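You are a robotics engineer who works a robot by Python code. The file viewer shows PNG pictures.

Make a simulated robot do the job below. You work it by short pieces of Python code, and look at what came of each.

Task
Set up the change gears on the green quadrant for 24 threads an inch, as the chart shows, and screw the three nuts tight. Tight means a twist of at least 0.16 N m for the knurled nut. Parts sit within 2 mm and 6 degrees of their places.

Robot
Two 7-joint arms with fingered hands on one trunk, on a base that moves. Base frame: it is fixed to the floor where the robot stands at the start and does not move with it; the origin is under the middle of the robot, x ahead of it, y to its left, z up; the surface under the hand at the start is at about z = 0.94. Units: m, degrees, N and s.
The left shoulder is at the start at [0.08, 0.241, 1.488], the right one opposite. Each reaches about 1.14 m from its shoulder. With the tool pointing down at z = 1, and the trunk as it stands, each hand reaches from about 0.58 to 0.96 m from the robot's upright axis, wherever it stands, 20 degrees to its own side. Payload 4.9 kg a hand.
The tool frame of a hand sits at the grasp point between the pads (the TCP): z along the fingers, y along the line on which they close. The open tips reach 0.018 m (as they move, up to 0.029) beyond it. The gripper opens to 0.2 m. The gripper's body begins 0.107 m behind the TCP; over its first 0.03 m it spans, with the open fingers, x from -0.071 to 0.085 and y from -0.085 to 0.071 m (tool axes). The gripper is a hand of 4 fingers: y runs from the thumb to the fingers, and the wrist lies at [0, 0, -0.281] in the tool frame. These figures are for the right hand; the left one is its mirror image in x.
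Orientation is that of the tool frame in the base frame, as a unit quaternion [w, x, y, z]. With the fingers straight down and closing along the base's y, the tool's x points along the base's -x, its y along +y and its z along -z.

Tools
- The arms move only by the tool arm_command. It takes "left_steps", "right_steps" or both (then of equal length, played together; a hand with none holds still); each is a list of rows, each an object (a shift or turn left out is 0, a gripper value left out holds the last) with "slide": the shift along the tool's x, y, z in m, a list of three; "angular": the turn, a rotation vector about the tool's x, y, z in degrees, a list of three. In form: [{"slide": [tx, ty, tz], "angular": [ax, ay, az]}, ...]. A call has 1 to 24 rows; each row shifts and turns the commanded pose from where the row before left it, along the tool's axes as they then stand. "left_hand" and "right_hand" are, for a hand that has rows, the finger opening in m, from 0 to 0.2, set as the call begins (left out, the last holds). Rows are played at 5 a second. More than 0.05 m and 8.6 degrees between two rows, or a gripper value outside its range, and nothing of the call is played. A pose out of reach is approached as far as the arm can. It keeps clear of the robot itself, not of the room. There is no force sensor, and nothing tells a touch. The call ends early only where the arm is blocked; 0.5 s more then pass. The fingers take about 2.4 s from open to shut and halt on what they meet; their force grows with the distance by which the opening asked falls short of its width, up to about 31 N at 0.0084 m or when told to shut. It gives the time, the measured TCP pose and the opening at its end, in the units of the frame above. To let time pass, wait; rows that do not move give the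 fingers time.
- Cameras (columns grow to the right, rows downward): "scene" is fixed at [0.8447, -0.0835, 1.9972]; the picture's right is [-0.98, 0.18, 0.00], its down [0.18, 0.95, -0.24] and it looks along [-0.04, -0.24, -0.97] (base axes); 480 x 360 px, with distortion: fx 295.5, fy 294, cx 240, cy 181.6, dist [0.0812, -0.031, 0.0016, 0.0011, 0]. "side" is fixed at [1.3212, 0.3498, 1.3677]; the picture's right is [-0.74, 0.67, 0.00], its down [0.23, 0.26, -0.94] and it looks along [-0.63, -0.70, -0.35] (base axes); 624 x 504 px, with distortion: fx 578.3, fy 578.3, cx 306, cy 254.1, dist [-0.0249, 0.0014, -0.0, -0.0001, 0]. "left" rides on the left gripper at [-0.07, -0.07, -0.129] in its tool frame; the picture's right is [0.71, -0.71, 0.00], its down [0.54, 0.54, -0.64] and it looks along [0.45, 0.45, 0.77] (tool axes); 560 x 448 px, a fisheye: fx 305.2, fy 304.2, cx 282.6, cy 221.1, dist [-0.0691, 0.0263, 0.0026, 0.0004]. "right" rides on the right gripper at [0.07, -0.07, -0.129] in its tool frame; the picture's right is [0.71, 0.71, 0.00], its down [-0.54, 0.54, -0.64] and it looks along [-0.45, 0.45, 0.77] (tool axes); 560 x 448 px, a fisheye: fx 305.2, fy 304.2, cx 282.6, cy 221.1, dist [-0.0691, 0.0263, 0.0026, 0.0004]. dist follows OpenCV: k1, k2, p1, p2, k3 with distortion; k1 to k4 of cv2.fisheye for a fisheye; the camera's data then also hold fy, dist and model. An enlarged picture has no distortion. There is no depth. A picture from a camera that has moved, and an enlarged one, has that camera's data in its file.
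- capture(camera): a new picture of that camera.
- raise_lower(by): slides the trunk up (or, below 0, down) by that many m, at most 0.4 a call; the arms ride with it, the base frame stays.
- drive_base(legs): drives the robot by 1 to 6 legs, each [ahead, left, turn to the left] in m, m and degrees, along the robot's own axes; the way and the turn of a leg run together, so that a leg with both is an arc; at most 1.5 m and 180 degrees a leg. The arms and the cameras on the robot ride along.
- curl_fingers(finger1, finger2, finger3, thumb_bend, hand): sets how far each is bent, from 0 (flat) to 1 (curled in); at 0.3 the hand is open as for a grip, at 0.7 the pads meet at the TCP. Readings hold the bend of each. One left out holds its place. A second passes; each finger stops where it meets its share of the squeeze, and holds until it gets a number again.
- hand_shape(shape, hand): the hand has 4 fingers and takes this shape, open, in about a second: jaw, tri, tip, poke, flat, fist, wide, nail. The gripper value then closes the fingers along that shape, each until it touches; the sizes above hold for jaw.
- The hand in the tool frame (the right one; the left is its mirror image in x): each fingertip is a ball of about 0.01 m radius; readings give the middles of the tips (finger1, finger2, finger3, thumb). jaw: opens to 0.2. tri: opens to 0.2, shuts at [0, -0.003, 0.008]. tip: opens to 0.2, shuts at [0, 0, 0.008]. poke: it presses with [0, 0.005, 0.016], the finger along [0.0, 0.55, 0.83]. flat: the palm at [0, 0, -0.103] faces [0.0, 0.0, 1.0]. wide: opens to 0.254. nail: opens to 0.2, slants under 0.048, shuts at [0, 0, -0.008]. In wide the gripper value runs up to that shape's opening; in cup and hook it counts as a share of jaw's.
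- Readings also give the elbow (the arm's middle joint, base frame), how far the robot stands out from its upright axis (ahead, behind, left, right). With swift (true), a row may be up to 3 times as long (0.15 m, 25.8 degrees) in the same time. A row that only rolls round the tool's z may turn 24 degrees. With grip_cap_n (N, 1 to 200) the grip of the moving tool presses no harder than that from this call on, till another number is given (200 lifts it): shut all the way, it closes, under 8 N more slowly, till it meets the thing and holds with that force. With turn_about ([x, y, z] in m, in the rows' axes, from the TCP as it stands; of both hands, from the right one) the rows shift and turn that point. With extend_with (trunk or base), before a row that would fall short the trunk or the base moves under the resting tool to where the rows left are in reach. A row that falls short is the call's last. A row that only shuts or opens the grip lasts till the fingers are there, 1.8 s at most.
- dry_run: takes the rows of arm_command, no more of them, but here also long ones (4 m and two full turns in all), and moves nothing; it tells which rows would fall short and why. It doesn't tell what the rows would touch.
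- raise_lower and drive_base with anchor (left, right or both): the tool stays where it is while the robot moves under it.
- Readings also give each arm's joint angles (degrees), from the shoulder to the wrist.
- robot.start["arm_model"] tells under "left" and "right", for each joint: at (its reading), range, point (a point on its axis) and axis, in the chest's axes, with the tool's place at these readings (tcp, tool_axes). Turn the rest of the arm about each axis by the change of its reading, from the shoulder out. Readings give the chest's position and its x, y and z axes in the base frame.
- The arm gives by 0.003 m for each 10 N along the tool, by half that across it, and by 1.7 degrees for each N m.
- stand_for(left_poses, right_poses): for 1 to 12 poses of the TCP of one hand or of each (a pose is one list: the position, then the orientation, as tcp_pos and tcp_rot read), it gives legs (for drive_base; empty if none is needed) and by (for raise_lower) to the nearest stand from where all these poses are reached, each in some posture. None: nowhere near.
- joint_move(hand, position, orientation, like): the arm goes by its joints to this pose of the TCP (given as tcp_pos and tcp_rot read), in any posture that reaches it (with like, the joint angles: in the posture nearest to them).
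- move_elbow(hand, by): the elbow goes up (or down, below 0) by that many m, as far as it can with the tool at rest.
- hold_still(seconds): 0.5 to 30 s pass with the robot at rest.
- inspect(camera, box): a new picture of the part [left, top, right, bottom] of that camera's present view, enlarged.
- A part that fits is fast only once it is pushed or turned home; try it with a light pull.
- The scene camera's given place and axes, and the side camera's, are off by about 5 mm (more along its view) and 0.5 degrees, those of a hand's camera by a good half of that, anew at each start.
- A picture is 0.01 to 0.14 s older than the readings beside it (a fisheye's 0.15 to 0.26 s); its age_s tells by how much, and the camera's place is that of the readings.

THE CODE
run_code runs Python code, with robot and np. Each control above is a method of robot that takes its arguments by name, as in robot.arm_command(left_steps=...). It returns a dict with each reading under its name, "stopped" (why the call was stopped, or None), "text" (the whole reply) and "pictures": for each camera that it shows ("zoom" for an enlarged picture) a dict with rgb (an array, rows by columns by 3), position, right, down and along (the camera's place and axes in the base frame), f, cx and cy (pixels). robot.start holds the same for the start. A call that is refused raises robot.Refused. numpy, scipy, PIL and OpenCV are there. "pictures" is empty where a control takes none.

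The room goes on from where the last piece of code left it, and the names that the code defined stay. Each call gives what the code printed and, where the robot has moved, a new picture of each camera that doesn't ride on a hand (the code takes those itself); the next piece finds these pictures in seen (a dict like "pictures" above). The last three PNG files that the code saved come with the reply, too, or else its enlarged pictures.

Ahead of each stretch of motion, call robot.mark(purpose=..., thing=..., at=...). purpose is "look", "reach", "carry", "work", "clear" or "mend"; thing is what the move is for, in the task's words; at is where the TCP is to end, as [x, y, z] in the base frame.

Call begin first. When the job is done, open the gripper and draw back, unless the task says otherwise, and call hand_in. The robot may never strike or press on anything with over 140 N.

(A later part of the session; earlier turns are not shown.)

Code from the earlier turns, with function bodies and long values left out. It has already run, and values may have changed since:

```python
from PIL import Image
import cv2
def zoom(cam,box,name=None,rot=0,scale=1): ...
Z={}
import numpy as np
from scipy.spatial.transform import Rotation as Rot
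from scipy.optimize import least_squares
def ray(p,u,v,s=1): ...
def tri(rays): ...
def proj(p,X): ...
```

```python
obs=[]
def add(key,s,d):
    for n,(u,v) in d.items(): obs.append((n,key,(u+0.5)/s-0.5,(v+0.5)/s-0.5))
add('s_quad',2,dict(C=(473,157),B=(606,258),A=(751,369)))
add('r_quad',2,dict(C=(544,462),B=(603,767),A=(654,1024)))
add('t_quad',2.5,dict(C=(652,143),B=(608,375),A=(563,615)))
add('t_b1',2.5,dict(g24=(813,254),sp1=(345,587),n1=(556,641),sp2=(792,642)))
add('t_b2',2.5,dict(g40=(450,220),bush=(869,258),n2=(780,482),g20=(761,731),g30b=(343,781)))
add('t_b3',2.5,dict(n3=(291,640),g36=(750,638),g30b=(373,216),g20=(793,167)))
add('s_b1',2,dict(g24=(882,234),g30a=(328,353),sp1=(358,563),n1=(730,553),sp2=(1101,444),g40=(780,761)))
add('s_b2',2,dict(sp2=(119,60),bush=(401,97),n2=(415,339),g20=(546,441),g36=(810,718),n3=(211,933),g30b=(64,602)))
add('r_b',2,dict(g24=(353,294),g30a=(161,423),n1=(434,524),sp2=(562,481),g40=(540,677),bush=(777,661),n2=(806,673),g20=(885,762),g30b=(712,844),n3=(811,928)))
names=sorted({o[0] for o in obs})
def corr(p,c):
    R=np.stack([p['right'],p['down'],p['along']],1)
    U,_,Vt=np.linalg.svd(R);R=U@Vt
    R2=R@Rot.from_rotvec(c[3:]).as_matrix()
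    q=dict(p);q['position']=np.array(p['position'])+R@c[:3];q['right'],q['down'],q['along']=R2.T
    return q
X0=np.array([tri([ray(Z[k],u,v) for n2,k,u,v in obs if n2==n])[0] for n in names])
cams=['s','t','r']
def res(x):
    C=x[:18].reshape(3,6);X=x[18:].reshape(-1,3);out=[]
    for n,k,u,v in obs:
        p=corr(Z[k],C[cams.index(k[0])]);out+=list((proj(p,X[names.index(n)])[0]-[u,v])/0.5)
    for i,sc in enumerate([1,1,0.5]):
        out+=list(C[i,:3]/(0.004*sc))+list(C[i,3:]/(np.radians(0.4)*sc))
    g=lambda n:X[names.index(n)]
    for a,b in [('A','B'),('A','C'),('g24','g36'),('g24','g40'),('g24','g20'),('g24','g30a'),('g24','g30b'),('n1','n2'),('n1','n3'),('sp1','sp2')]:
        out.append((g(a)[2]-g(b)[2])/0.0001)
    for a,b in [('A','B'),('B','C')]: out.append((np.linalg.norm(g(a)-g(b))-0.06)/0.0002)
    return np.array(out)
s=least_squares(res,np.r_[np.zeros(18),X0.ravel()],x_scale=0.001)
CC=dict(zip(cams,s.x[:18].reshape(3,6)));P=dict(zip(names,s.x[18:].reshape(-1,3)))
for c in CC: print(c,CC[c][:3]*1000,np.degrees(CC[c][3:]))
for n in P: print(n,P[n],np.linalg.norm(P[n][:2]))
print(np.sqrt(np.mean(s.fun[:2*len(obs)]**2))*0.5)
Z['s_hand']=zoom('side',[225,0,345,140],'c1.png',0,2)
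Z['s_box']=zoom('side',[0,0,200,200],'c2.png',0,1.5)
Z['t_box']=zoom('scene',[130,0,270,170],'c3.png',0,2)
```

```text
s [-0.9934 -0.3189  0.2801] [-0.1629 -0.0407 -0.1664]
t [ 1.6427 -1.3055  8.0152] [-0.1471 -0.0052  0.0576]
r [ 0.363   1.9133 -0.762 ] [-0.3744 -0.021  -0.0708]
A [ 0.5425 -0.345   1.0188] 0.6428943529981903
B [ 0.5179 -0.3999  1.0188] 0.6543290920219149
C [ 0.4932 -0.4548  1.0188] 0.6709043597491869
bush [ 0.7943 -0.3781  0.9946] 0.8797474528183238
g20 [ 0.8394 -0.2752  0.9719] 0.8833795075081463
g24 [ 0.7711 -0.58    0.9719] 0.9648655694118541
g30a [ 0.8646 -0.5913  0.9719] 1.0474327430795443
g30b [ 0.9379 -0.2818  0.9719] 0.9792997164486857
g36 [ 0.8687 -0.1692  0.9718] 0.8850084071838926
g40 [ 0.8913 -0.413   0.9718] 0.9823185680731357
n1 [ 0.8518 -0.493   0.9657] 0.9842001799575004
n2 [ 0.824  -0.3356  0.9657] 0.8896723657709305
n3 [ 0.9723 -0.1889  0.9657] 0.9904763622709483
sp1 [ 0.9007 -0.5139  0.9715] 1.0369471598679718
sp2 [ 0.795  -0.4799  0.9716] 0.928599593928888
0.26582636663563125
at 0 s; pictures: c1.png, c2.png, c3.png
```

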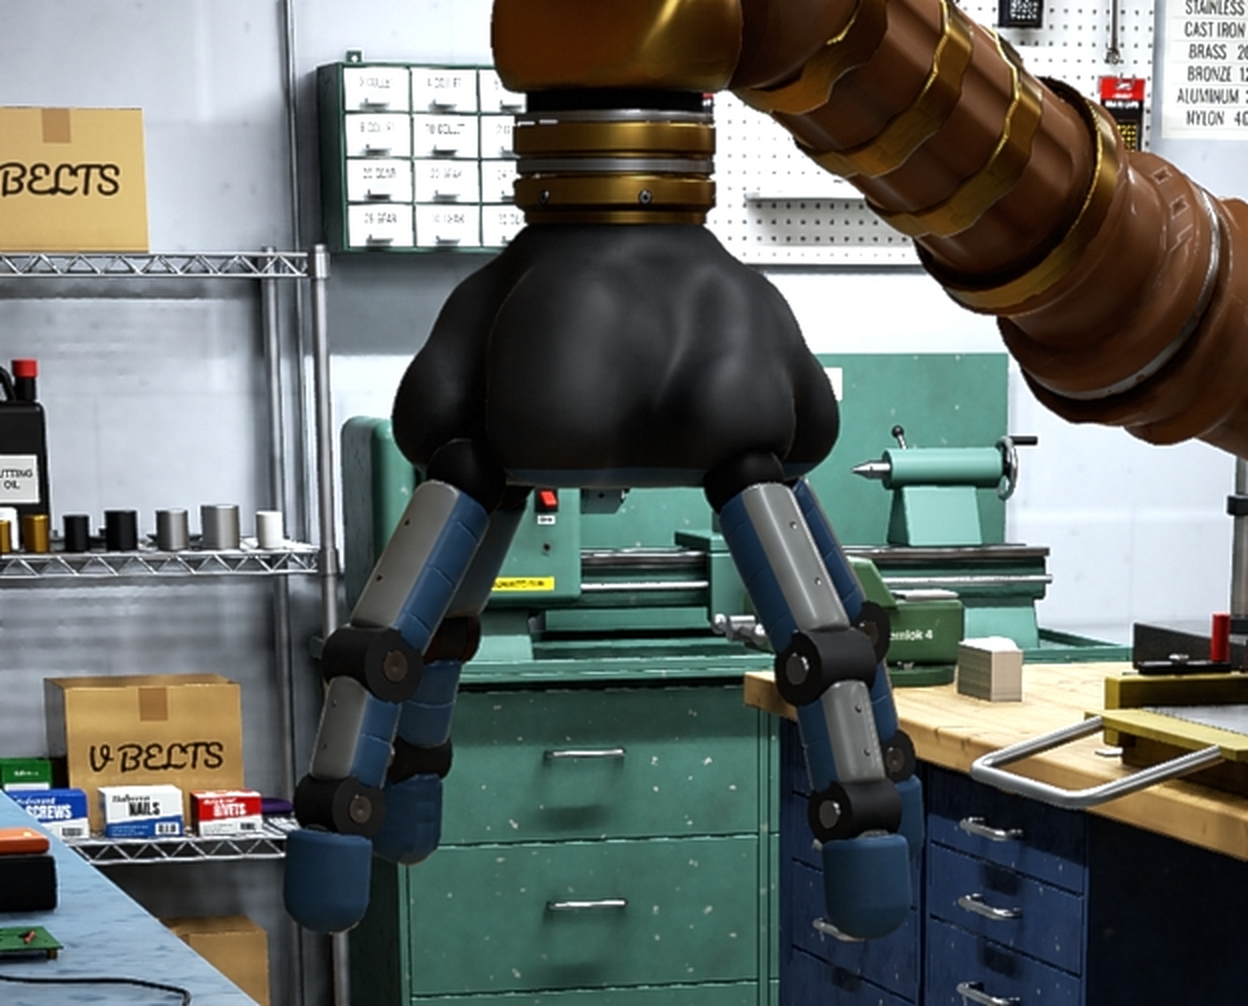

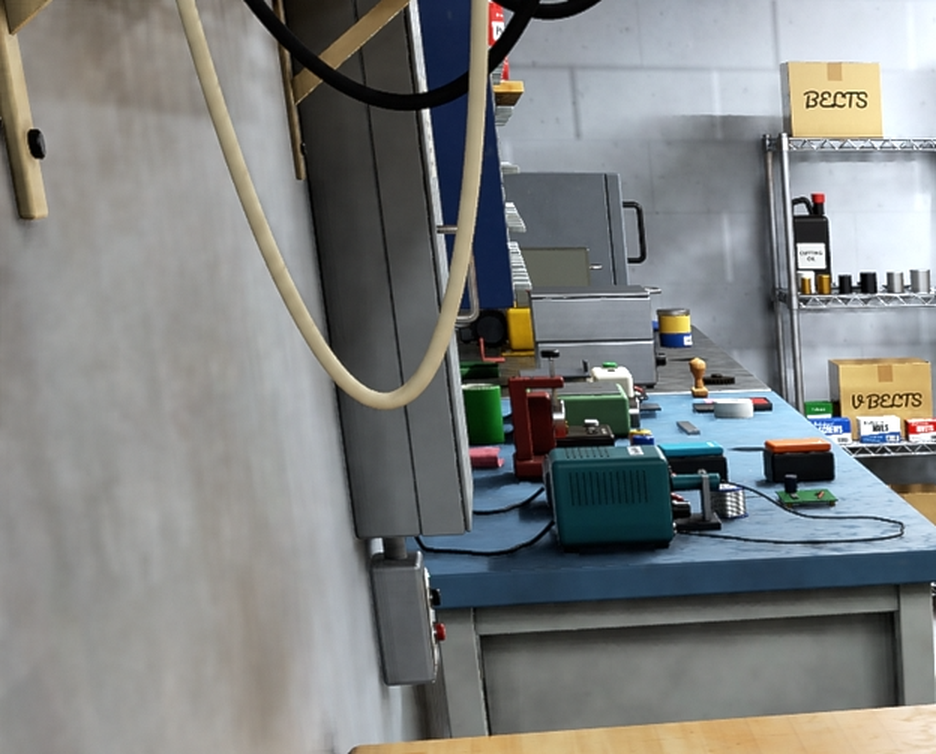

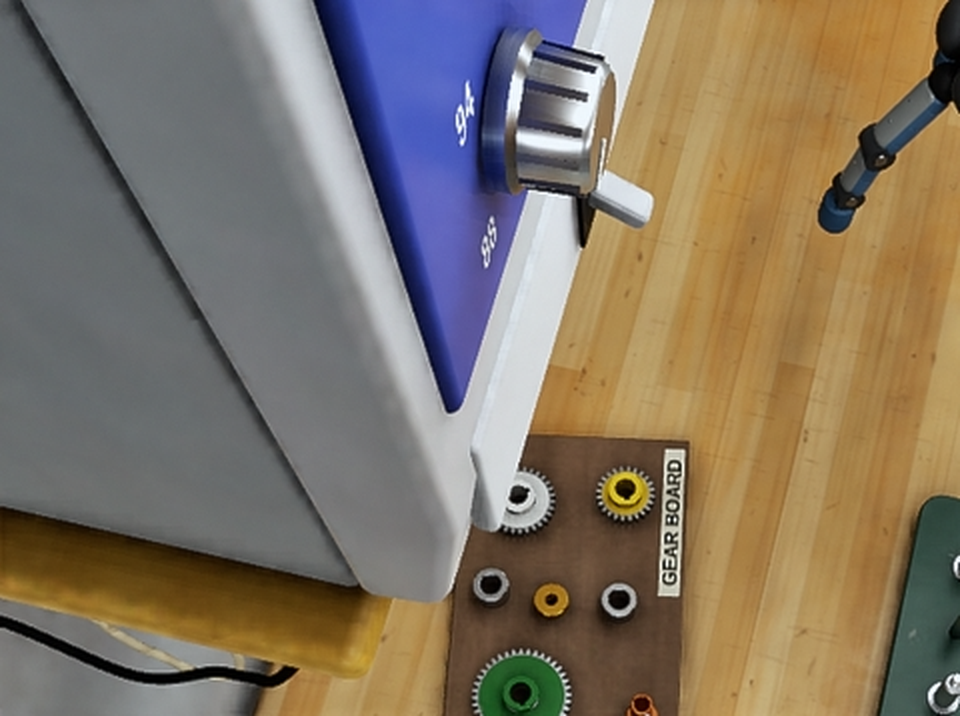

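```python
Z['t_cord']=zoom('scene',[0,80,200,230],'c1.png',0,2.5)
Z['s_all']=zoom('side',[0,0,330,300],'c2.png',0,2)
def cam(p,k): return corr(p,CC[k])
def onz(p,u,v,z,s=1):
    o,d=ray(p,u,v,s);return o+d*(z-o[2])/d[2]
r=robot.capture(camera='right');Image.fromarray(r['pictures']['right']['rgb']).resize((1120,896)).save('c3.png')
```

```text
at 0 s; pictures: c1.png, c2.png, c3.png
```

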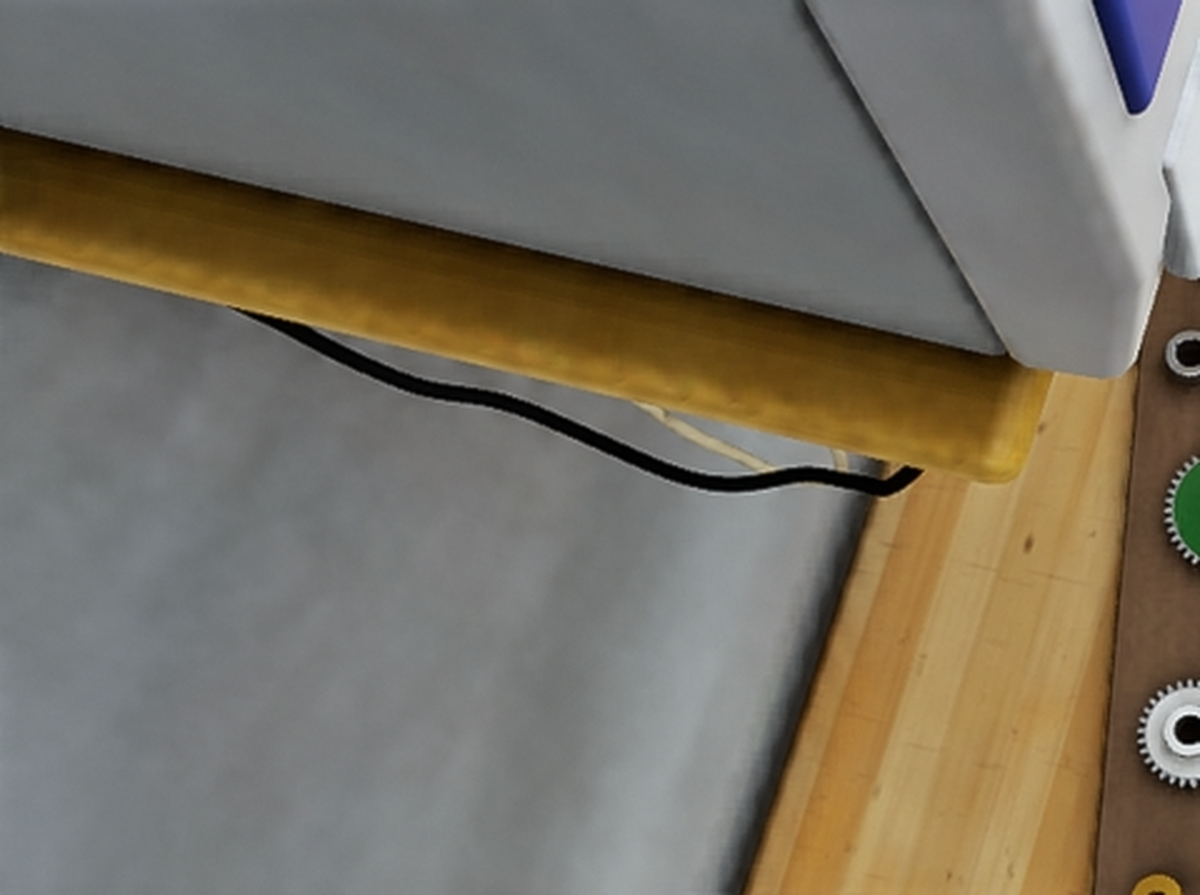

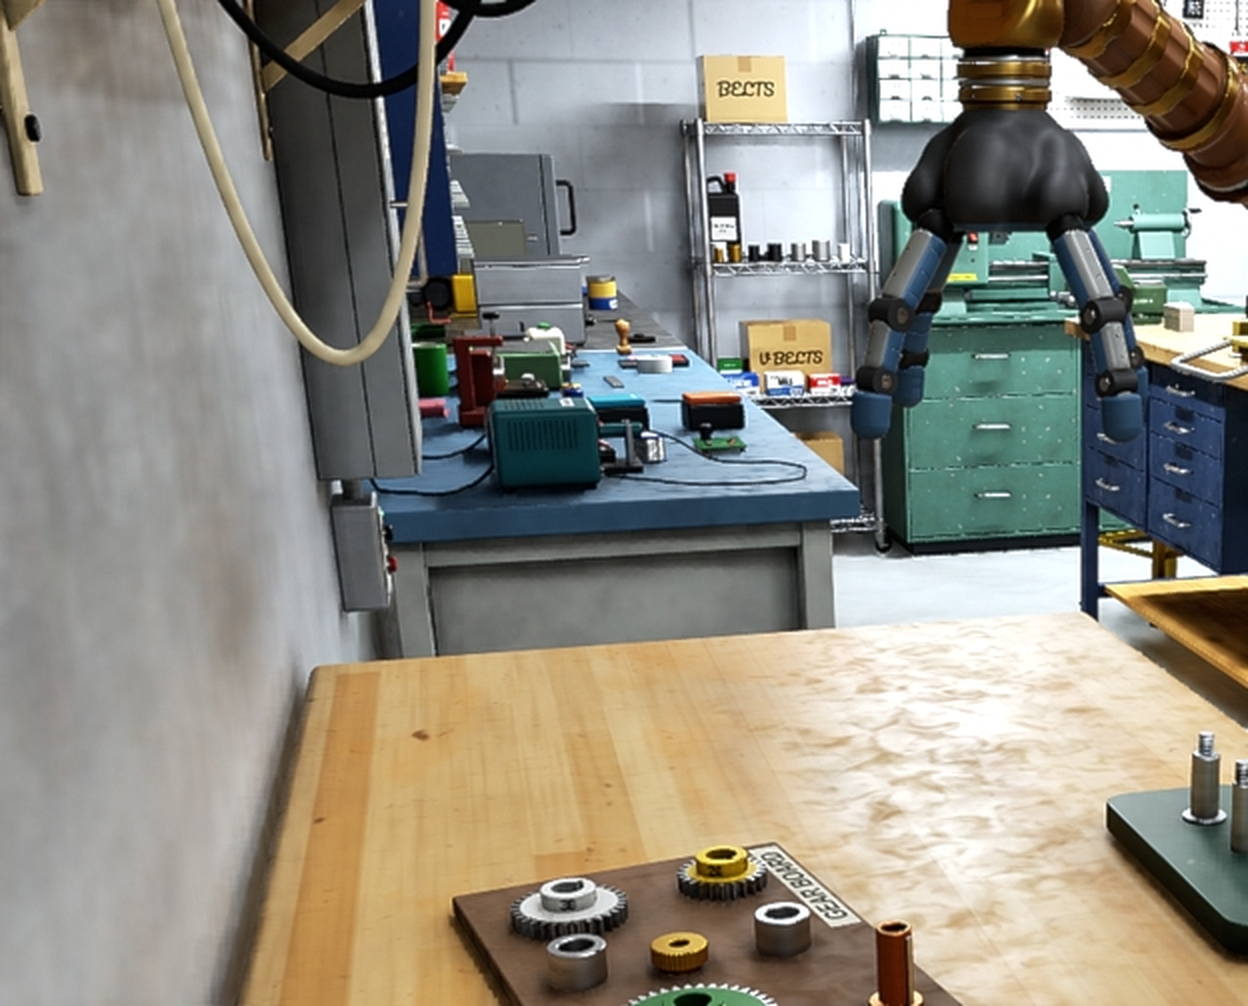

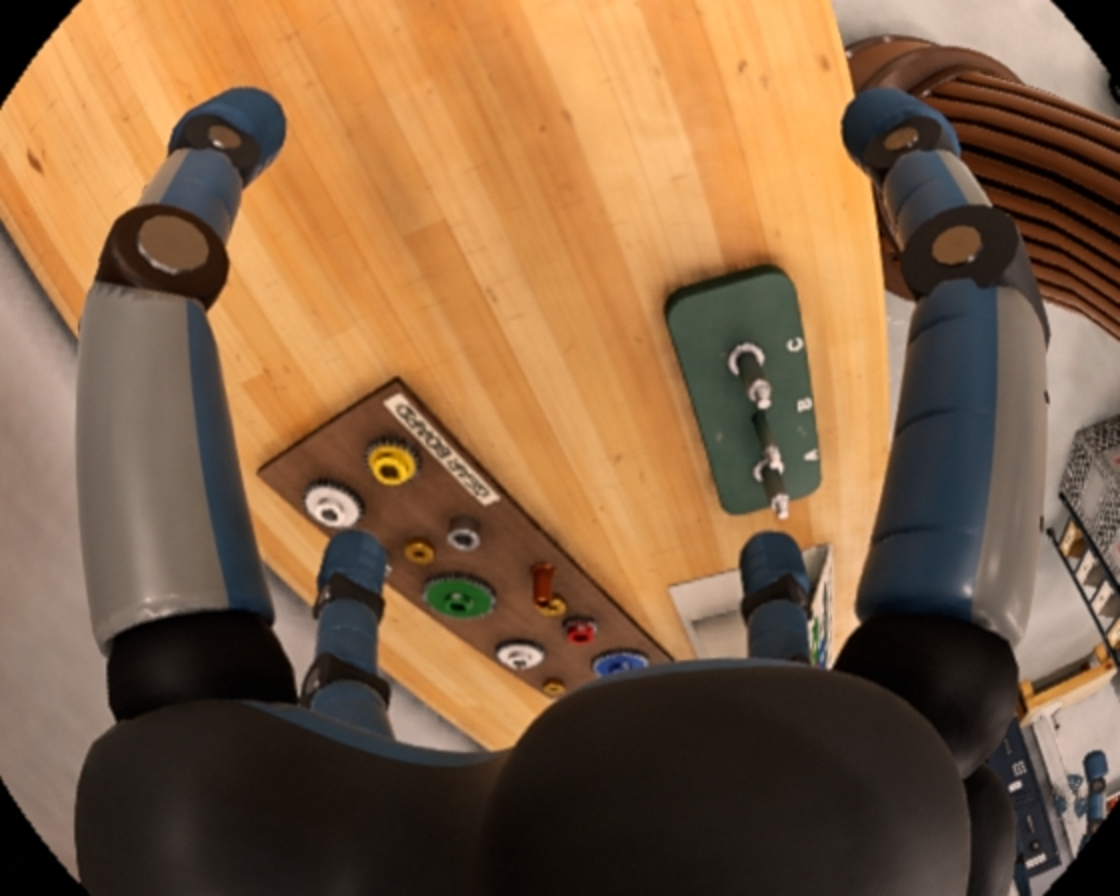

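```python
ps=cam(Z['s_all'],'s');pt=cam(Z['t_cord'],'t')
print('cord low',tri([ray(ps,345,358,2),ray(pt,815,482,2.5)]))
print('cord low',tri([ray(ps,345,358,2),ray(pt,840,470,2.5)]))
w1=onz(ps,314,665,0.94,2);w2=onz(ps,243,1000,0.94,2);print('wall',w1,w2, onz(pt,880,490,0.94,2.5))
for z in [1.5,1.55,1.6,1.65,1.7]: print('shelf corner',onz(pt,1015,478,z,2.5))
# brackets on wall
n=np.cross(w2-w1,[0,0,1]);n/=np.linalg.norm(n)
for uv in [(28,192),(268,158),(265,80),(10,20)]:
    o,d=ray(ps,*uv,2);print('bracket',o+d*((w1-o)@n)/(d@n))
S0=robot.start['pictures']
def und(p,u,v):
    K=np.array([[p['f'],0,p['cx']],[0,p.get('fy',p['f']),p['cy']],[0,0,1]])
    x=cv2.undistortPoints(np.array([[[u,v]]],float),K,np.array(p['dist']))[0,0]
    d=p['along']+p['right']*x[0]+p['down']*x[1];return np.array(p['position']),d/np.linalg.norm(d)
sc=cam(S0['scene'],'t');sd=cam(S0['side'],'s')
print('chart top corner',tri([und(sc,285,190),und(sd,361,156)]))
def onz2(p,u,v,z):
    o,d=und(p,u,v);return o+d*(z-o[2])/d[2]
print('chart base',onz2(sc,263,203,.942),onz2(sc,316,214,.945),'table front',onz2(sc,372,10,.94),onz2(sc,316,350,.94))
def qdown(yaw):
    # yaw: rotation about base z from the start orientation
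    R=Rot.from_euler('z',yaw,degrees=True)*Rot.from_quat([0,1,0,0])
    q=R.as_quat();return [q[3],q[0],q[1],q[2]]
poses=[list(P[n][:2])+[z]+qdown(0) for n,z in [('A',1.0),('C',1.0),('g24',0.97),('sp1',0.97),('sp1',1.05),('g36',0.97),('n3',0.97),('g40',0.97)]]
print(robot.stand_for(right_poses=poses)['text'])
```

```text
cord low (array([ 1.0448, -0.3525,  1.2928]), [np.float64(1.4), np.float64(1.4)])
cord low (array([ 1.0385, -0.3587,  1.2905]), [np.float64(5.4), np.float64(5.4)])
wall [ 0.7393 -1.2894  0.94  ] [ 1.0342 -0.6326  0.94  ] [ 1.1061 -0.4734  0.94  ]
shelf corner [ 0.9266 -0.2633  1.5   ]
shelf corner [ 0.918  -0.2452  1.55  ]
shelf corner [ 0.9094 -0.2271  1.6   ]
shelf corner [ 0.9008 -0.2091  1.65  ]
shelf corner [ 0.8922 -0.191   1.7   ]
bracket [ 1.1147 -0.4531  1.3487]
bracket [ 0.6298 -1.5335  1.3491]
bracket [ 0.5902 -1.6216  1.4176]
bracket [ 1.1048 -0.4753  1.4072]
chart top corner (array([ 0.6924, -0.2298,  1.2057]), [np.float64(0.9), np.float64(0.9)])
chart base [ 0.729 -0.245  0.942] [ 0.5545 -0.172   0.945 ] table front [ 0.1266 -0.9562  0.94  ] [0.663  0.2408 0.94  ]
legs: [[0.225, 0.0, 0.0]]
by: 0.0
at 0 s; pictures: scene, side
```

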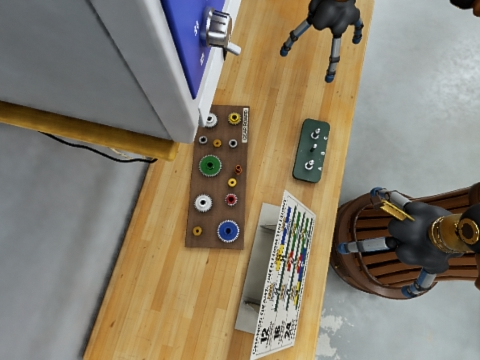

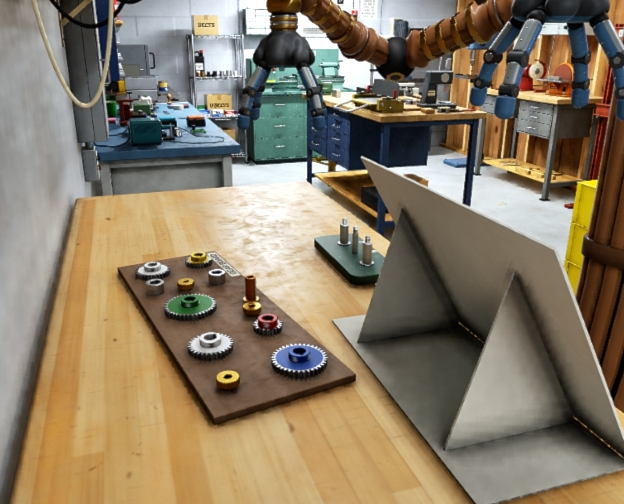

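```python
AM=robot.start['arm_model']['right']
def fk(q,chest=None,cax=None):
    pts=np.array(AM['point'],float);ax=np.array(AM['axis'],float);ax/=np.linalg.norm(ax,axis=1)[:,None]
    R=np.eye(3);t=np.zeros(3);out=[]
    for i in range(7):
        out.append(R@pts[i]+t)
        Ri=Rot.from_rotvec(ax[i]*np.radians(q[i]-AM['at'][i])).as_matrix()
        t=t+R@(pts[i]-Ri@pts[i]);R=R@Ri
    tcp=R@np.array(AM['tcp'])+t;Rt=R@np.array(AM['tool_axes']).T
    if chest is None: chest=np.array(robot.start['chest position'])
    if cax is None: cax=np.array(robot.start['chest axes']).T
    return cax@tcp+chest,cax@Rt,np.array(out)@cax.T+chest
print(fk(AM['at']))
def Rdown(yaw): return (Rot.from_euler('z',yaw,degrees=True)*Rot.from_quat([0,1,0,0])).as_matrix()
lo=np.array(AM['range'])[:,0];hi=np.array(AM['range'])[:,1]
def ik(pos,yaw,q0,chest,cax,w=1e-4):
    def f(q):
        p,R,pts=fk(q,chest,cax)
        return np.r_[p-pos,0.3*Rot.from_matrix(R@Rdown(yaw).T).as_rotvec(),w*(q-q0)[:6]*np.array([0.3,1,1,0.1,1,0.3])*0.1]
    s=least_squares(f,np.clip(q0,lo+1,hi-1),bounds=(lo,hi))
    return s.x,np.linalg.norm(s.fun[:6]),fk(s.x,chest,cax)[2]
for base in [(0.15,0,0),(0.15,-0.05,0),(0.17,0.03,0)]:
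    cax=Rot.from_euler('z',base[2],degrees=True).as_matrix();chest=np.array([base[0]+0.005,base[1],1.4876])
    print(base)
    for n,z in [('A',0.99),('A',1.08),('C',0.99),('C',1.08),('bush',1.0),('g24',0.98),('sp1',0.97),('g36',0.98),('n3',0.97)]:
        q,e,pts=ik(np.r_[P[n][:2],z],0,np.array([45,95,-75,100,95,-90,0.]),chest,cax)
        print(n,z,q.round(0),round(e,4),'elbow',pts[3].round(2))
```

```text
(array([ 0.4864, -0.6454,  1.2094]), array([[-0.9999,  0.0002,  0.0067],
       [ 0.0002,  1.    , -0.001 ],
       [-0.0067, -0.001 , -0.9999]]), array([[ 0.0795, -0.2403,  1.5981],
       [ 0.0795, -0.2403,  1.4878],
       [ 0.0757, -0.3632,  1.4341],
       [ 0.1053, -0.657 ,  1.3223],
       [ 0.234 , -0.6792,  1.3681],
       [ 0.4845, -0.6451,  1.4901],
       [ 0.485 , -0.6452,  1.4201]]))
(0.15, 0, 0)
A 0.99 [  83.   81. -123.  137.   59.  -75.  -30.] 0.0 elbow [ 0.31 -0.67  1.39]
A 1.08 [  85.   85. -111.  143.   70.  -82.  -30.] 0.0 elbow [ 0.31 -0.68  1.44]
C 0.99 [ 103.   81. -122.  135.   60.  -75.  -51.] 0.0 elbow [ 0.16 -0.67  1.4 ]
C 1.08 [ 105.   85. -111.  141.   71.  -81.  -51.] 0.0 elbow [ 0.15 -0.68  1.44]
bush 1.0 [  62.   79. -107.  100.   77.  -75.  -49.] 0.0 elbow [ 0.47 -0.61  1.4 ]
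g24 0.98 [  75.   78. -106.   87.   78.  -74.  -74.] 0.0 elbow [ 0.38 -0.65  1.38]
sp1 0.97 [  56.   75. -101.   67.   80.  -75.  -76.] 0.0 elbow [ 0.51 -0.57  1.37]
g36 0.98 [  37.   77. -105.   87.   78.  -74.  -36.] 0.0 elbow [ 0.6  -0.46  1.38]
n3 0.97 [ 27.  75. -99.  62.  81. -75. -53.] 0.0 elbow [ 0.63 -0.4   1.37]
(0.15, -0.05, 0)
A 0.99 [  76.   80. -124.  138.   58.  -76.  -21.] 0.0 elbow [ 0.37 -0.7   1.39]
A 1.08 [  77.   85. -112.  144.   69.  -82.  -21.] 0.0 elbow [ 0.36 -0.71  1.43]
C 0.99 [  98.   81. -125.  139.   57.  -76.  -42.] 0.0 elbow [ 0.2  -0.73  1.39]
C 1.08 [ 100.   85. -112.  145.   69.  -82.  -42.] 0.0 elbow [ 0.19 -0.73  1.44]
bush 1.0 [  58.   80. -108.  102.   76.  -75.  -43.] 0.0 elbow [ 0.49 -0.64  1.4 ]
g24 0.98 [  73.   78. -107.   92.   77.  -74.  -68.] 0.0 elbow [ 0.39 -0.69  1.39]
sp1 0.97 [  54.   75. -102.   71.   80.  -74.  -70.] 0.0 elbow [ 0.52 -0.61  1.37]
g36 0.98 [  31.   77. -105.   85.   78.  -74.  -33.] 0.0 elbow [ 0.62 -0.48  1.38]
n3 0.97 [ 22.  75. -99.  60.  81. -75. -50.] 0.0 elbow [ 0.64 -0.41  1.37]
(0.17, 0.03, 0)
A 0.99 [  90.   81. -124.  137.   58.  -76.  -36.] 0.0 elbow [ 0.28 -0.65  1.4 ]
A 1.08 [  92.   85. -112.  144.   70.  -82.  -36.] 0.0 elbow [ 0.27 -0.65  1.44]
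C 0.99 [ 107.   84. -123.  135.   61.  -72.  -56.] 0.0 elbow [ 0.15 -0.64  1.42]
C 1.08 [ 107.   94. -115.  140.   73.  -71.  -55.] 0.0 elbow [ 0.15 -0.65  1.51]
bush 1.0 [  67.   80. -108.  102.   76.  -75.  -51.] 0.0 elbow [ 0.46 -0.59  1.4 ]
g24 0.98 [  78.   78. -106.   87.   78.  -74.  -78.] 0.0 elbow [ 0.38 -0.62  1.38]
sp1 0.97 [  59.   75. -101.   68.   80.  -74.  -78.] 0.0 elbow [ 0.51 -0.56  1.37]
g36 0.98 [  41.   78. -107.   91.   77.  -74.  -36.] 0.0 elbow [ 0.6  -0.46  1.38]
n3 0.97 [  32.   75. -101.   68.   80.  -75.  -52.] 0.0 elbow [ 0.64 -0.4   1.37]
at 0 s; pictures: none, as the robot has not moved
```

```python
def Rq(q): return Rot.from_quat([q[1],q[2],q[3],q[0]]).as_matrix()
st=robot.start
R0=Rq(st['right_tcp_rot']);p0=np.array(st['right_tcp_pos'])
for tgt in [(0.674,-0.348,1.1),(0.674,-0.348,1.0),(0.42,-0.315,1.0),(0.37,-0.425,1.0),(0.852,-0.159,0.97),(0.78,-0.484,0.97)]:
    r=robot.dry_run(right_steps=[{'slide':list(R0.T@(np.array(tgt)-p0))}])
    print(tgt,r['text'])
```

```text
(0.674, -0.348, 1.1) right hand would fall short: row 1 (row 1: joint 1, 2 at its end (1 is at the shoulder); short by 0.131 m and 0.0 degrees; another posture of the arm reaches the last pose; with extend_with the robot looks for a place from which the rows are in reach)
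right fingertips at the last pose, as now bent (base frame): [[0.564, -0.348, 1.092], [0.673, -0.239, 1.093], [0.782, -0.348, 1.093], [0.673, -0.458, 1.093]]
(0.674, -0.348, 1.0) right hand would fall short: row 1 (row 1: joint 1, 2 at its end (1 is at the shoulder); short by 0.132 m and 0.0 degrees; another posture of the arm reaches the last pose; with extend_with the robot looks for a place from which the rows are in reach)
right fingertips at the last pose, as now bent (base frame): [[0.564, -0.348, 0.992], [0.673, -0.239, 0.993], [0.782, -0.348, 0.993], [0.673, -0.458, 0.993]]
(0.42, -0.315, 1.0) every row is in reach
right fingertips at the last pose, as now bent (base frame): [[0.31, -0.315, 0.992], [0.419, -0.206, 0.993], [0.528, -0.315, 0.993], [0.419, -0.425, 0.993]]
(0.37, -0.425, 1.0) every row is in reach
right fingertips at the last pose, as now bent (base frame): [[0.26, -0.425, 0.992], [0.369, -0.316, 0.993], [0.478, -0.425, 0.993], [0.369, -0.535, 0.993]]
(0.852, -0.159, 0.97) right hand would fall short: row 1 (row 1: joint 1, 2 at its end (1 is at the shoulder); short by 0.418 m and 0.0 degrees; another posture of the arm reaches the last pose; with extend_with the robot looks for a place from which the rows are in reach)
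right fingertips at the last pose, as now bent (base frame): [[0.742, -0.159, 0.962], [0.851, -0.05, 0.963], [0.96, -0.159, 0.963], [0.851, -0.269, 0.962]]
(0.78, -0.484, 0.97) right hand would fall short: row 1 (row 1: joint 1, 2 at its end (1 is at the shoulder); short by 0.182 m and 0.0 degrees; another posture of the arm reaches the last pose; with extend_with the robot looks for a place from which the rows are in reach)
right fingertips at the last pose, as now bent (base frame): [[0.67, -0.484, 0.963], [0.779, -0.375, 0.963], [0.888, -0.484, 0.963], [0.779, -0.594, 0.963]]
at 0 s; pictures: scene, side
```

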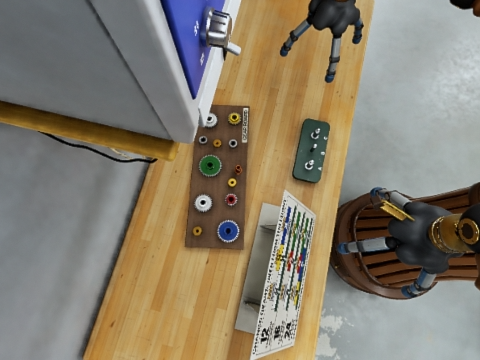

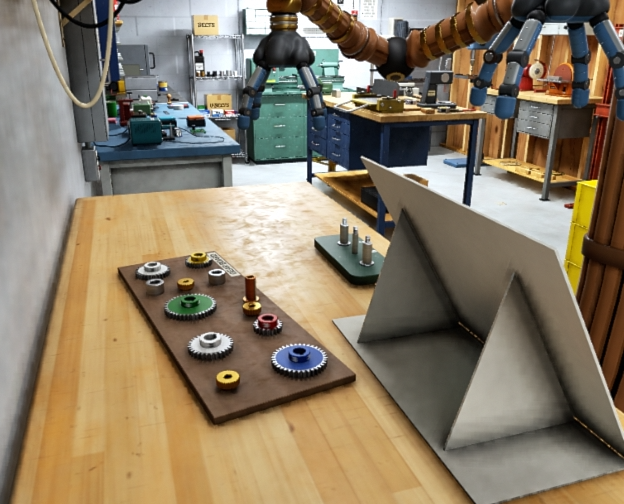

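```python
q,e,pts=ik(np.array([0.54,-0.52,1.19]),-100,np.array([60,95,-85,110,90,-90,40.]),np.array(st['chest position']),np.eye(3))
print(q.round(0),e,pts[3])
robot.mark(purpose='reach',thing='keyed bush',at=[0.54,-0.52,1.19])
r=robot.joint_move(hand='right',position=[0.54,-0.52,1.19],orientation=qdown(-100),like=[float(x) for x in q])
print(r['text'])
last=r
```

```text
[ 85.  90. -93. 114.  89. -88.  39.] 1.1721339186600726e-07 [ 0.1586 -0.6823  1.4874]
Traceback (most recent call last):
  File "code12", line 5, in <module>
    r=robot.joint_move(hand='right',position=[0.54,-0.52,1.19],orientation=qdown(-100),like=[float(x) for x in q])
Refused: it found no way there; nothing moved
at 0 s; pictures: scene, side
```

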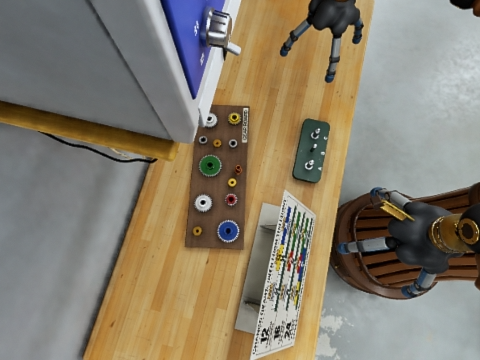

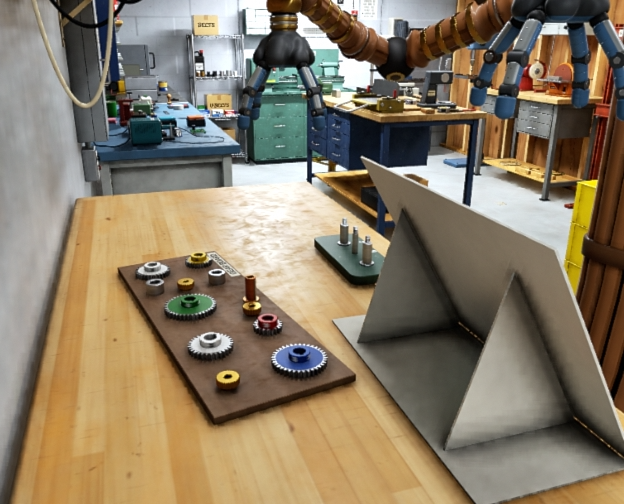

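```python
qs=np.array(AM['at'],float)
ch0=np.array(st['chest position'])
def pathdev(qa,qb,n=21):
    T=np.array([fk(qa+(qb-qa)*t)[0] for t in np.linspace(0,1,n)])
    a,b=T[0],T[-1];d=b-a;L=d@d
    t=np.clip((T-a)@d/max(L,1e-9),0,1)
    dev=np.linalg.norm(T-(a+t[:,None]*d),axis=1).max()
    return dev,min(a[2],b[2])-T[:,2].min(),T
dev,sink,T=pathdev(qs,q);print(dev,sink);print(T[::2].round(2))
resl=[]
for pos in [(0.54,-0.52,1.19),(0.65,-0.45,1.15),(0.7,-0.4,1.15),(0.6,-0.35,1.15),(0.65,-0.6,1.15),(0.55,-0.4,1.1),(0.7,-0.45,1.08)]:
  for q2,q3 in [(60,-50),(75,-75),(90,-90),(110,-110)]:
    for q5,q6 in [(90,-90),(-90,90)]:
        qq,e,pts=ik(np.array(pos),0,np.array([50,q2,q3,105,q5,q6,-40. if q6<0 else 140]),ch0,np.eye(3))
        if e<1e-3:
            dev,sink,T=pathdev(qs,qq,11);resl.append((round(dev,3),round(sink,3),pos,qq.round(0)))
for x in sorted(resl,key=lambda x:x[0])[:12]: print(x)
```

```text
0.5090802420391755 0.27849366268838016
[[ 0.49 -0.65  1.21]
 [ 0.36 -0.55  1.01]
 [ 0.32 -0.36  0.91]
 [ 0.38 -0.18  0.93]
 [ 0.49 -0.06  1.04]
 [ 0.59 -0.02  1.19]
 [ 0.65 -0.04  1.31]
 [ 0.67 -0.08  1.37]
 [ 0.68 -0.16  1.34]
 [ 0.65 -0.31  1.27]
 [ 0.54 -0.52  1.19]]
(np.float64(0.377), np.float64(0.214), (0.55, -0.4, 1.1), array([  76.,   57.,  -83.,  119.,   63., -111.,  -55.]))
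(np.float64(0.392), np.float64(0.244), (0.6, -0.35, 1.15), array([ 67.,  75., -87., 115.,  78., -99., -43.]))
(np.float64(0.418), np.float64(0.261), (0.6, -0.35, 1.15), array([  64.,   59.,  -75.,  115.,   66., -115.,  -49.]))
(np.float64(0.422), np.float64(0.197), (0.55, -0.4, 1.1), array([ 77.,  73., -94., 119.,  73., -95., -48.]))
(np.float64(0.463), np.float64(0.239), (0.6, -0.35, 1.15), array([ 66.,  88., -96., 115.,  86., -85., -41.]))
(np.float64(0.467), np.float64(0.292), (0.54, -0.52, 1.19), array([  82.,   64.,  -73.,  114.,   72., -115.,  -66.]))
(np.float64(0.468), np.float64(0.279), (0.54, -0.52, 1.19), array([  85.,   76.,  -83.,  114.,   80., -102.,  -63.]))
(np.float64(0.478), np.float64(0.276), (0.6, -0.35, 1.15), array([  64.,   59.,  -75.,  115., -114.,  115.,  131.]))
(np.float64(0.479), np.float64(0.329), (0.7, -0.4, 1.15), array([  57.,   65.,  -71.,   95., -115.,  109.,  119.]))
(np.float64(0.487), np.float64(0.312), (0.65, -0.45, 1.15), array([  65.,   63.,  -72.,  101., -115.,  111.,  117.]))
(np.float64(0.489), np.float64(0.264), (0.65, -0.45, 1.15), array([ 68.,  76., -85., 101.,  78., -97., -59.]))
(np.float64(0.493), np.float64(0.279), (0.65, -0.45, 1.15), array([  65.,   63.,  -72.,  101.,   65., -111.,  -63.]))
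at 0 s; pictures: none, as the robot has not moved
```

```python
from scipy.optimize import minimize
def fkfast(q):
    return fk(q)
def cost(qb,q2min,verbose=False):
    dev,sink,T=pathdev(qs,qb,9)
    p,R,pts=fk(qb)
    tilt=np.degrees(np.arccos(np.clip(-R[2,2],-1,1)))
    c=(tilt/90)**2+400*max(0,dev-0.16)**2+2000*max(0,sink-0.03)**2+2000*max(0,1.12-T[:,2].min())**2+500*max(0,T[:,1].max()+0.40)**2+0.01*max(0,q2min-qb[1])**2+0.01*max(0,15-qb[0])**2
    if verbose: print(qb.round(0),'dev',round(dev,3),'sink',round(sink,3),'tilt',round(tilt),'tcp',p.round(2),'z',R[:,2].round(2),'elbow',pts[3].round(2))
    return c
bn=list(zip(lo+3,hi-3))
sols=[]
for q2min in [15,35]:
  for x0 in [[60,30,-20,125,20,-70,-60],[80,40,-40,120,60,-60,-60],[30,20,30,130,0,-60,-60]]:
    s=minimize(cost,np.array(x0,float),args=(q2min,),bounds=bn,method='L-BFGS-B',options=dict(eps=1e-3,maxiter=60))
    print(round(s.fun,2),end=' ');cost(s.x,q2min,True);sols.append(s.x)
```

```text
0.01 [ 20. 110. 112. 124.  86.  52. -60.] dev 0.16 sink 0.031 tilt 9 tcp [ 0.19 -0.72  1.15] z [-0.1  -0.12 -0.99] elbow [ 0.47 -0.42  1.63]
0.02 [ 24. 121. 121. 130.  87.  38. -60.] dev 0.161 sink 0.03 tilt 11 tcp [ 0.18 -0.71  1.15] z [-0.1  -0.16 -0.98] elbow [ 0.43 -0.44  1.7 ]
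0.29 [ 15.  15. 128. 144.  11. -92. -60.] dev 0.16 sink 0.0 tilt 48 tcp [-0.23 -0.63  1.12] z [-0.34 -0.66 -0.66] elbow [ 0.16 -0.3   1.05]
0.66 [ 16.  33. 134. 137.  28. -62. -60.] dev 0.159 sink 0.0 tilt 71 tcp [-0.21 -0.7   1.12] z [-0.41 -0.85 -0.32] elbow [ 0.28 -0.33  1.1 ]
0.02 [ 15.  51.  69. 116. 118. 109. -60.] dev 0.161 sink 0.03 tilt 14 tcp [ 0.26 -0.77  1.15] z [-0.14 -0.19 -0.97] elbow [ 0.42 -0.37  1.22]
1.32 [ 14.  34. 144. 144.  59. -55. -60.] dev 0.165 sink 0.039 tilt 96 tcp [-0.23 -0.63  1.26] z [-0.47 -0.88  0.1 ] elbow [ 0.29 -0.32  1.1 ]
at 0 s; pictures: none, as the robot has not moved
```

```python
def cost2(qb,q2min,verbose=False):
    dev,sink,T=pathdev(qs,qb,9)
    p,R,pts=fk(qb)
    tilt=np.degrees(np.arccos(np.clip(-R[2,2],-1,1)))
    c=(tilt/90)**2+400*max(0,dev-0.18)**2+2000*max(0,sink-0.04)**2+2000*max(0,1.08-T[:,2].min())**2+500*max(0,T[:,1].max()+0.36)**2+0.01*max(0,q2min-qb[1])**2+0.01*max(0,15-qb[0])**2+0.01*max(0,qb[2]-0)**2
    if verbose: print(qb.round(0),'dev',round(dev,3),'sink',round(sink,3),'tilt',round(tilt),'tcp',p.round(2),'z',R[:,2].round(2),'elbow',pts[3].round(2))
    return c
for q2min in [10,35]:
  for x0 in [[60,30,-20,125,20,-70,-60],[80,40,-40,120,60,-30,-60],[30,20,-10,130,0,-60,-60],[90,60,-40,110,90,40,-60]]:
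    s=minimize(cost2,np.array(x0,float),args=(q2min,),bounds=bn,method='L-BFGS-B',options=dict(eps=1e-3,maxiter=60))
    print(round(s.fun,2),end=' ');cost2(s.x,q2min,True)
for base in [(0.0,-0.22,60),(-0.02,-0.25,50),(0.0,-0.2,70)]:
    cax=Rot.from_euler('z',base[2],degrees=True).as_matrix();chest=np.array([base[0],base[1],1.4876])
    print(base)
    for n,z in [('A',0.99),('A',1.08),('C',0.99),('C',1.08),('bush',1.0),('g24',0.98),('sp1',0.97),('g36',0.98),('g36',1.08),('n3',0.97)]:
        q,e,pts=ik(np.r_[P[n][:2],z],0,np.array([-88,-60,100,100,75,-100,0.]),chest,cax)
        print(n,z,q.round(0),round(e,4),'elbow',pts[3].round(2))
```

```text
0.11 [ 94.  20.   0. 119. 161. 112. -60.] dev 0.131 sink 0.04 tilt 30 tcp [-0.05 -0.84  1.12] z [-0.33 -0.38 -0.86] elbow [ 0.07 -0.43  1.08]
0.11 [ 80.  20.   0. 119. 161. 112. -60.] dev 0.139 sink 0.04 tilt 30 tcp [ 0.11 -0.85  1.12] z [-0.22 -0.45 -0.86] elbow [ 0.11 -0.43  1.08]
0.11 [ 32.  20.   0. 119. 161. 112. -60.] dev 0.135 sink 0.04 tilt 30 tcp [ 0.55 -0.63  1.12] z [ 0.19 -0.47 -0.86] elbow [ 0.24 -0.34  1.08]
0.11 [ 83.  20.   0. 119. 161. 112. -60.] dev 0.136 sink 0.04 tilt 30 tcp [ 0.07 -0.85  1.12] z [-0.25 -0.44 -0.86] elbow [ 0.1  -0.43  1.08]
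8.13 [104.  30.  10. 144. 161. 112. -60.] dev 0.163 sink 0.097 tilt 61 tcp [-0.21 -0.74  1.39] z [-0.56 -0.67 -0.49] elbow [ 0.01 -0.49  1.12]
8.13 [ 82.  30.  10. 144. 161. 112. -60.] dev 0.113 sink 0.097 tilt 61 tcp [-0.01 -0.82  1.39] z [-0.27 -0.83 -0.49] elbow [ 0.11 -0.5   1.12]
8.13 [ 49.  30.  10. 144. 161. 112. -60.] dev 0.169 sink 0.097 tilt 61 tcp [ 0.32 -0.77  1.39] z [ 0.22 -0.84 -0.49] elbow [ 0.24 -0.44  1.12]
8.13 [ 74.  30.  10. 144. 161. 112. -60.] dev 0.119 sink 0.097 tilt 61 tcp [ 0.07 -0.82  1.39] z [-0.16 -0.86 -0.49] elbow [ 0.14 -0.49  1.12]
(0.0, -0.22, 60)
A 0.99 [-29. -62.  61. 139.  51. -95. -36.] 0.0 elbow [ 0.27 -0.66  1.26]
A 1.08 [ -31.  -60.   76.  146.   62. -107.  -34.] 0.0 elbow [ 0.29 -0.66  1.26]
C 0.99 [ -7. -63.  61. 139.  52. -94. -58.] 0.0 elbow [ 0.13 -0.65  1.27]
C 1.08 [  -8.  -61.   76.  146.   62. -107.  -56.] 0.0 elbow [ 0.14 -0.65  1.26]
bush 1.0 [-56. -61.  87. 103.  61. -95. -52.] 0.0 elbow [ 0.45 -0.61  1.27]
g24 0.98 [-41. -61.  89.  93.  61. -91. -75.] 0.0 elbow [ 0.36 -0.65  1.27]
sp1 0.97 [-63. -64.  94.  73.  64. -86. -74.] 0.0 elbow [ 0.5  -0.59  1.3 ]
g36 0.98 [-84. -62.  91.  88.  62. -90. -38.] 0.0 elbow [ 0.59 -0.47  1.28]
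g36 1.08 [-84. -66.  98.  94.  66. -99. -35.] 0.0 elbow [ 0.6  -0.48  1.31]
n3 0.97 [-94. -66.  95.  64.  66. -84. -51.] 0.0 elbow [ 0.63 -0.42  1.31]
(-0.02, -0.25, 50)
A 0.99 [-54. -61.  65. 136.  53. -96. -25.] 0.0 elbow [ 0.34 -0.71  1.26]
A 1.08 [ -56.  -59.   79.  142.   62. -108.  -23.] 0.0 elbow [ 0.36 -0.7   1.25]
C 0.99 [-31. -63.  61. 140.  51. -95. -43.] 0.0 elbow [ 0.19 -0.73  1.26]
C 1.08 [ -33.  -60.   75.  146.   62. -107.  -42.] 0.0 elbow [ 0.2  -0.73  1.26]
bush 1.0 [-76. -61.  89.  99.  62. -94. -46.] 0.0 elbow [ 0.47 -0.64  1.27]
g24 0.98 [-59. -61.  89.  94.  61. -91. -68.] 0.0 elbow [ 0.38 -0.7   1.27]
sp1 0.97 [-80. -64.  94.  71.  65. -86. -69.] 0.0 elbow [ 0.5  -0.63  1.3 ]
g36 0.98 [-105.  -64.   93.   78.   64.  -88.  -37.] 0.0 elbow [ 0.59 -0.48  1.29]
g36 1.08 [-105.  -66.  103.   84.   64.  -99.  -35.] 0.0 elbow [ 0.6  -0.48  1.31]
n3 0.97 [-107.  -66.   95.   65.   66.  -79.  -48.] 0.0374 elbow [ 0.6  -0.47  1.31]
(0.0, -0.2, 70)
A 0.99 [ -9. -62.  63. 138.  53. -94. -48.] 0.0 elbow [ 0.21 -0.6   1.26]
A 1.08 [ -11.  -60.   77.  144.   62. -107.  -46.] 0.0 elbow [ 0.23 -0.6   1.26]
C 0.99 [  9. -62.  66. 135.  54. -94. -70.] 0.0 elbow [ 0.09 -0.57  1.26]
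C 1.08 [   7.  -60.   80.  141.   63. -107.  -68.] 0.0 elbow [ 0.11 -0.57  1.26]
bush 1.0 [-40. -61.  88. 102.  61. -94. -59.] 0.0 elbow [ 0.42 -0.56  1.27]
g24 0.98 [-30. -62.  91.  87.  62. -90. -83.] 0.0 elbow [ 0.36 -0.59  1.28]
sp1 0.97 [-50. -65.  95.  69.  65. -85. -81.] 0.0 elbow [ 0.49 -0.54  1.3 ]
g36 0.98 [-67. -62.  90.  91.  62. -91. -42.] 0.0 elbow [ 0.56 -0.45  1.28]
g36 1.08 [ -67.  -65.   97.   97.   66. -100.  -40.] 0.0 elbow [ 0.58 -0.46  1.31]
n3 0.97 [-78. -65.  95.  67.  65. -85. -55.] 0.0 elbow [ 0.62 -0.39  1.3 ]
at 0 s; pictures: none, as the robot has not moved
```

```python
chart_c=np.array([0.6924,-0.2298,1.2057]);tdir=np.array([0.409,0.913,0])
chart_pts=np.array([chart_c+tdir*a+(np.array([0.5545,-0.172,0.945])-chart_c)*b for a in np.linspace(0,0.4,21) for b in np.linspace(0,1,11)])
def segd(a,b,pts):
    d=b-a;t=np.clip((pts-a)@d/(d@d),0,1);return np.linalg.norm(pts-(a+t[:,None]*d),axis=1).min()
for base in [(-0.025,-0.22,66,0),(-0.04,-0.25,66,0),(-0.04,-0.27,70,0),(-0.02,-0.27,70,0.05)]:
    cax=Rot.from_euler('z',base[2],degrees=True).as_matrix();chest=np.array([base[0],base[1],1.4876+base[3]])
    print(base)
    for n,z in [('A',1.07),('C',1.07),('sp1',0.97),('g36',0.98),('n3',0.97)]:
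        q,e,pts=ik(np.r_[P[n][:2],z],-150,np.array([-60,-58,90,100,65,-100,90.]),chest,cax)
        print(n,z,q.round(0),round(e,4),'elbow',pts[3].round(2),'chart',round(segd(pts[3],pts[5],chart_pts),3))
```

```text
(-0.025, -0.22, 66, 0)
A 1.07 [ -22.  -58.   78.  142.   60. -108.  109.] 0.0 elbow [ 0.25 -0.62  1.24] chart 0.238
C 1.07 [  -3.  -58.   78.  141.   61. -108.   88.] 0.0 elbow [ 0.12 -0.61  1.24] chart 0.334
sp1 0.97 [-59. -65.  95.  66.  65. -85.  71.] 0.0 elbow [ 0.49 -0.56  1.31] chart 0.312
g36 0.98 [-77. -62.  92.  85.  62. -90. 108.] 0.0 elbow [ 0.57 -0.45  1.28] chart 0.099
n3 0.97 [-89. -66.  97.  59.  66. -84.  94.] 0.0 elbow [ 0.61 -0.38  1.31] chart 0.129
(-0.04, -0.25, 66, 0)
A 1.07 [ -29.  -58.   78.  141.   60. -108.  114.] 0.0 elbow [ 0.28 -0.65  1.24] chart 0.238
C 1.07 [  -8.  -58.   78.  141.   60. -108.   94.] 0.0 elbow [ 0.14 -0.65  1.24] chart 0.334
sp1 0.97 [-62. -65.  95.  65.  65. -85.  73.] 0.0 elbow [ 0.49 -0.57  1.31] chart 0.318
g36 0.98 [-82. -63.  93.  81.  63. -89. 109.] 0.0 elbow [ 0.57 -0.45  1.29] chart 0.102
n3 0.97 [-94. -66. 100.  53.  65. -84.  93.] 0.0 elbow [ 0.61 -0.38  1.31] chart 0.126
(-0.04, -0.27, 70, 0)
A 1.07 [ -25.  -58.   78.  141.   60. -108.  115.] 0.0 elbow [ 0.28 -0.65  1.24] chart 0.238
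C 1.07 [  -4.  -58.   78.  142.   60. -108.   95.] 0.0 elbow [ 0.14 -0.65  1.24] chart 0.334
sp1 0.97 [-58. -65.  95.  66.  65. -85.  74.] 0.0 elbow [ 0.49 -0.58  1.31] chart 0.319
g36 0.98 [-78. -63.  93.  81.  63. -89. 109.] 0.0 elbow [ 0.57 -0.46  1.29] chart 0.103
n3 0.97 [-90. -66. 100.  54.  65. -84.  93.] 0.0 elbow [ 0.61 -0.38  1.31] chart 0.128
(-0.02, -0.27, 70, 0.05)
A 1.07 [ -21.  -59.   68.  140.   54. -101.  114.] 0.0 elbow [ 0.27 -0.66  1.29] chart 0.238
C 1.07 [   1.  -60.   67.  141.   54. -101.   93.] 0.0 elbow [ 0.13 -0.65  1.3 ] chart 0.334
sp1 0.97 [-57. -62.  92.  66.  64. -81.  74.] 0.0 elbow [ 0.5  -0.57  1.33] chart 0.321
g36 0.98 [-77. -60.  89.  81.  61. -85. 110.] 0.0 elbow [ 0.58 -0.46  1.32] chart 0.112
n3 0.97 [-89. -64.  95.  54.  66. -79.  95.] 0.0 elbow [ 0.62 -0.39  1.35] chart 0.146
at 0 s; pictures: none, as the robot has not moved
```

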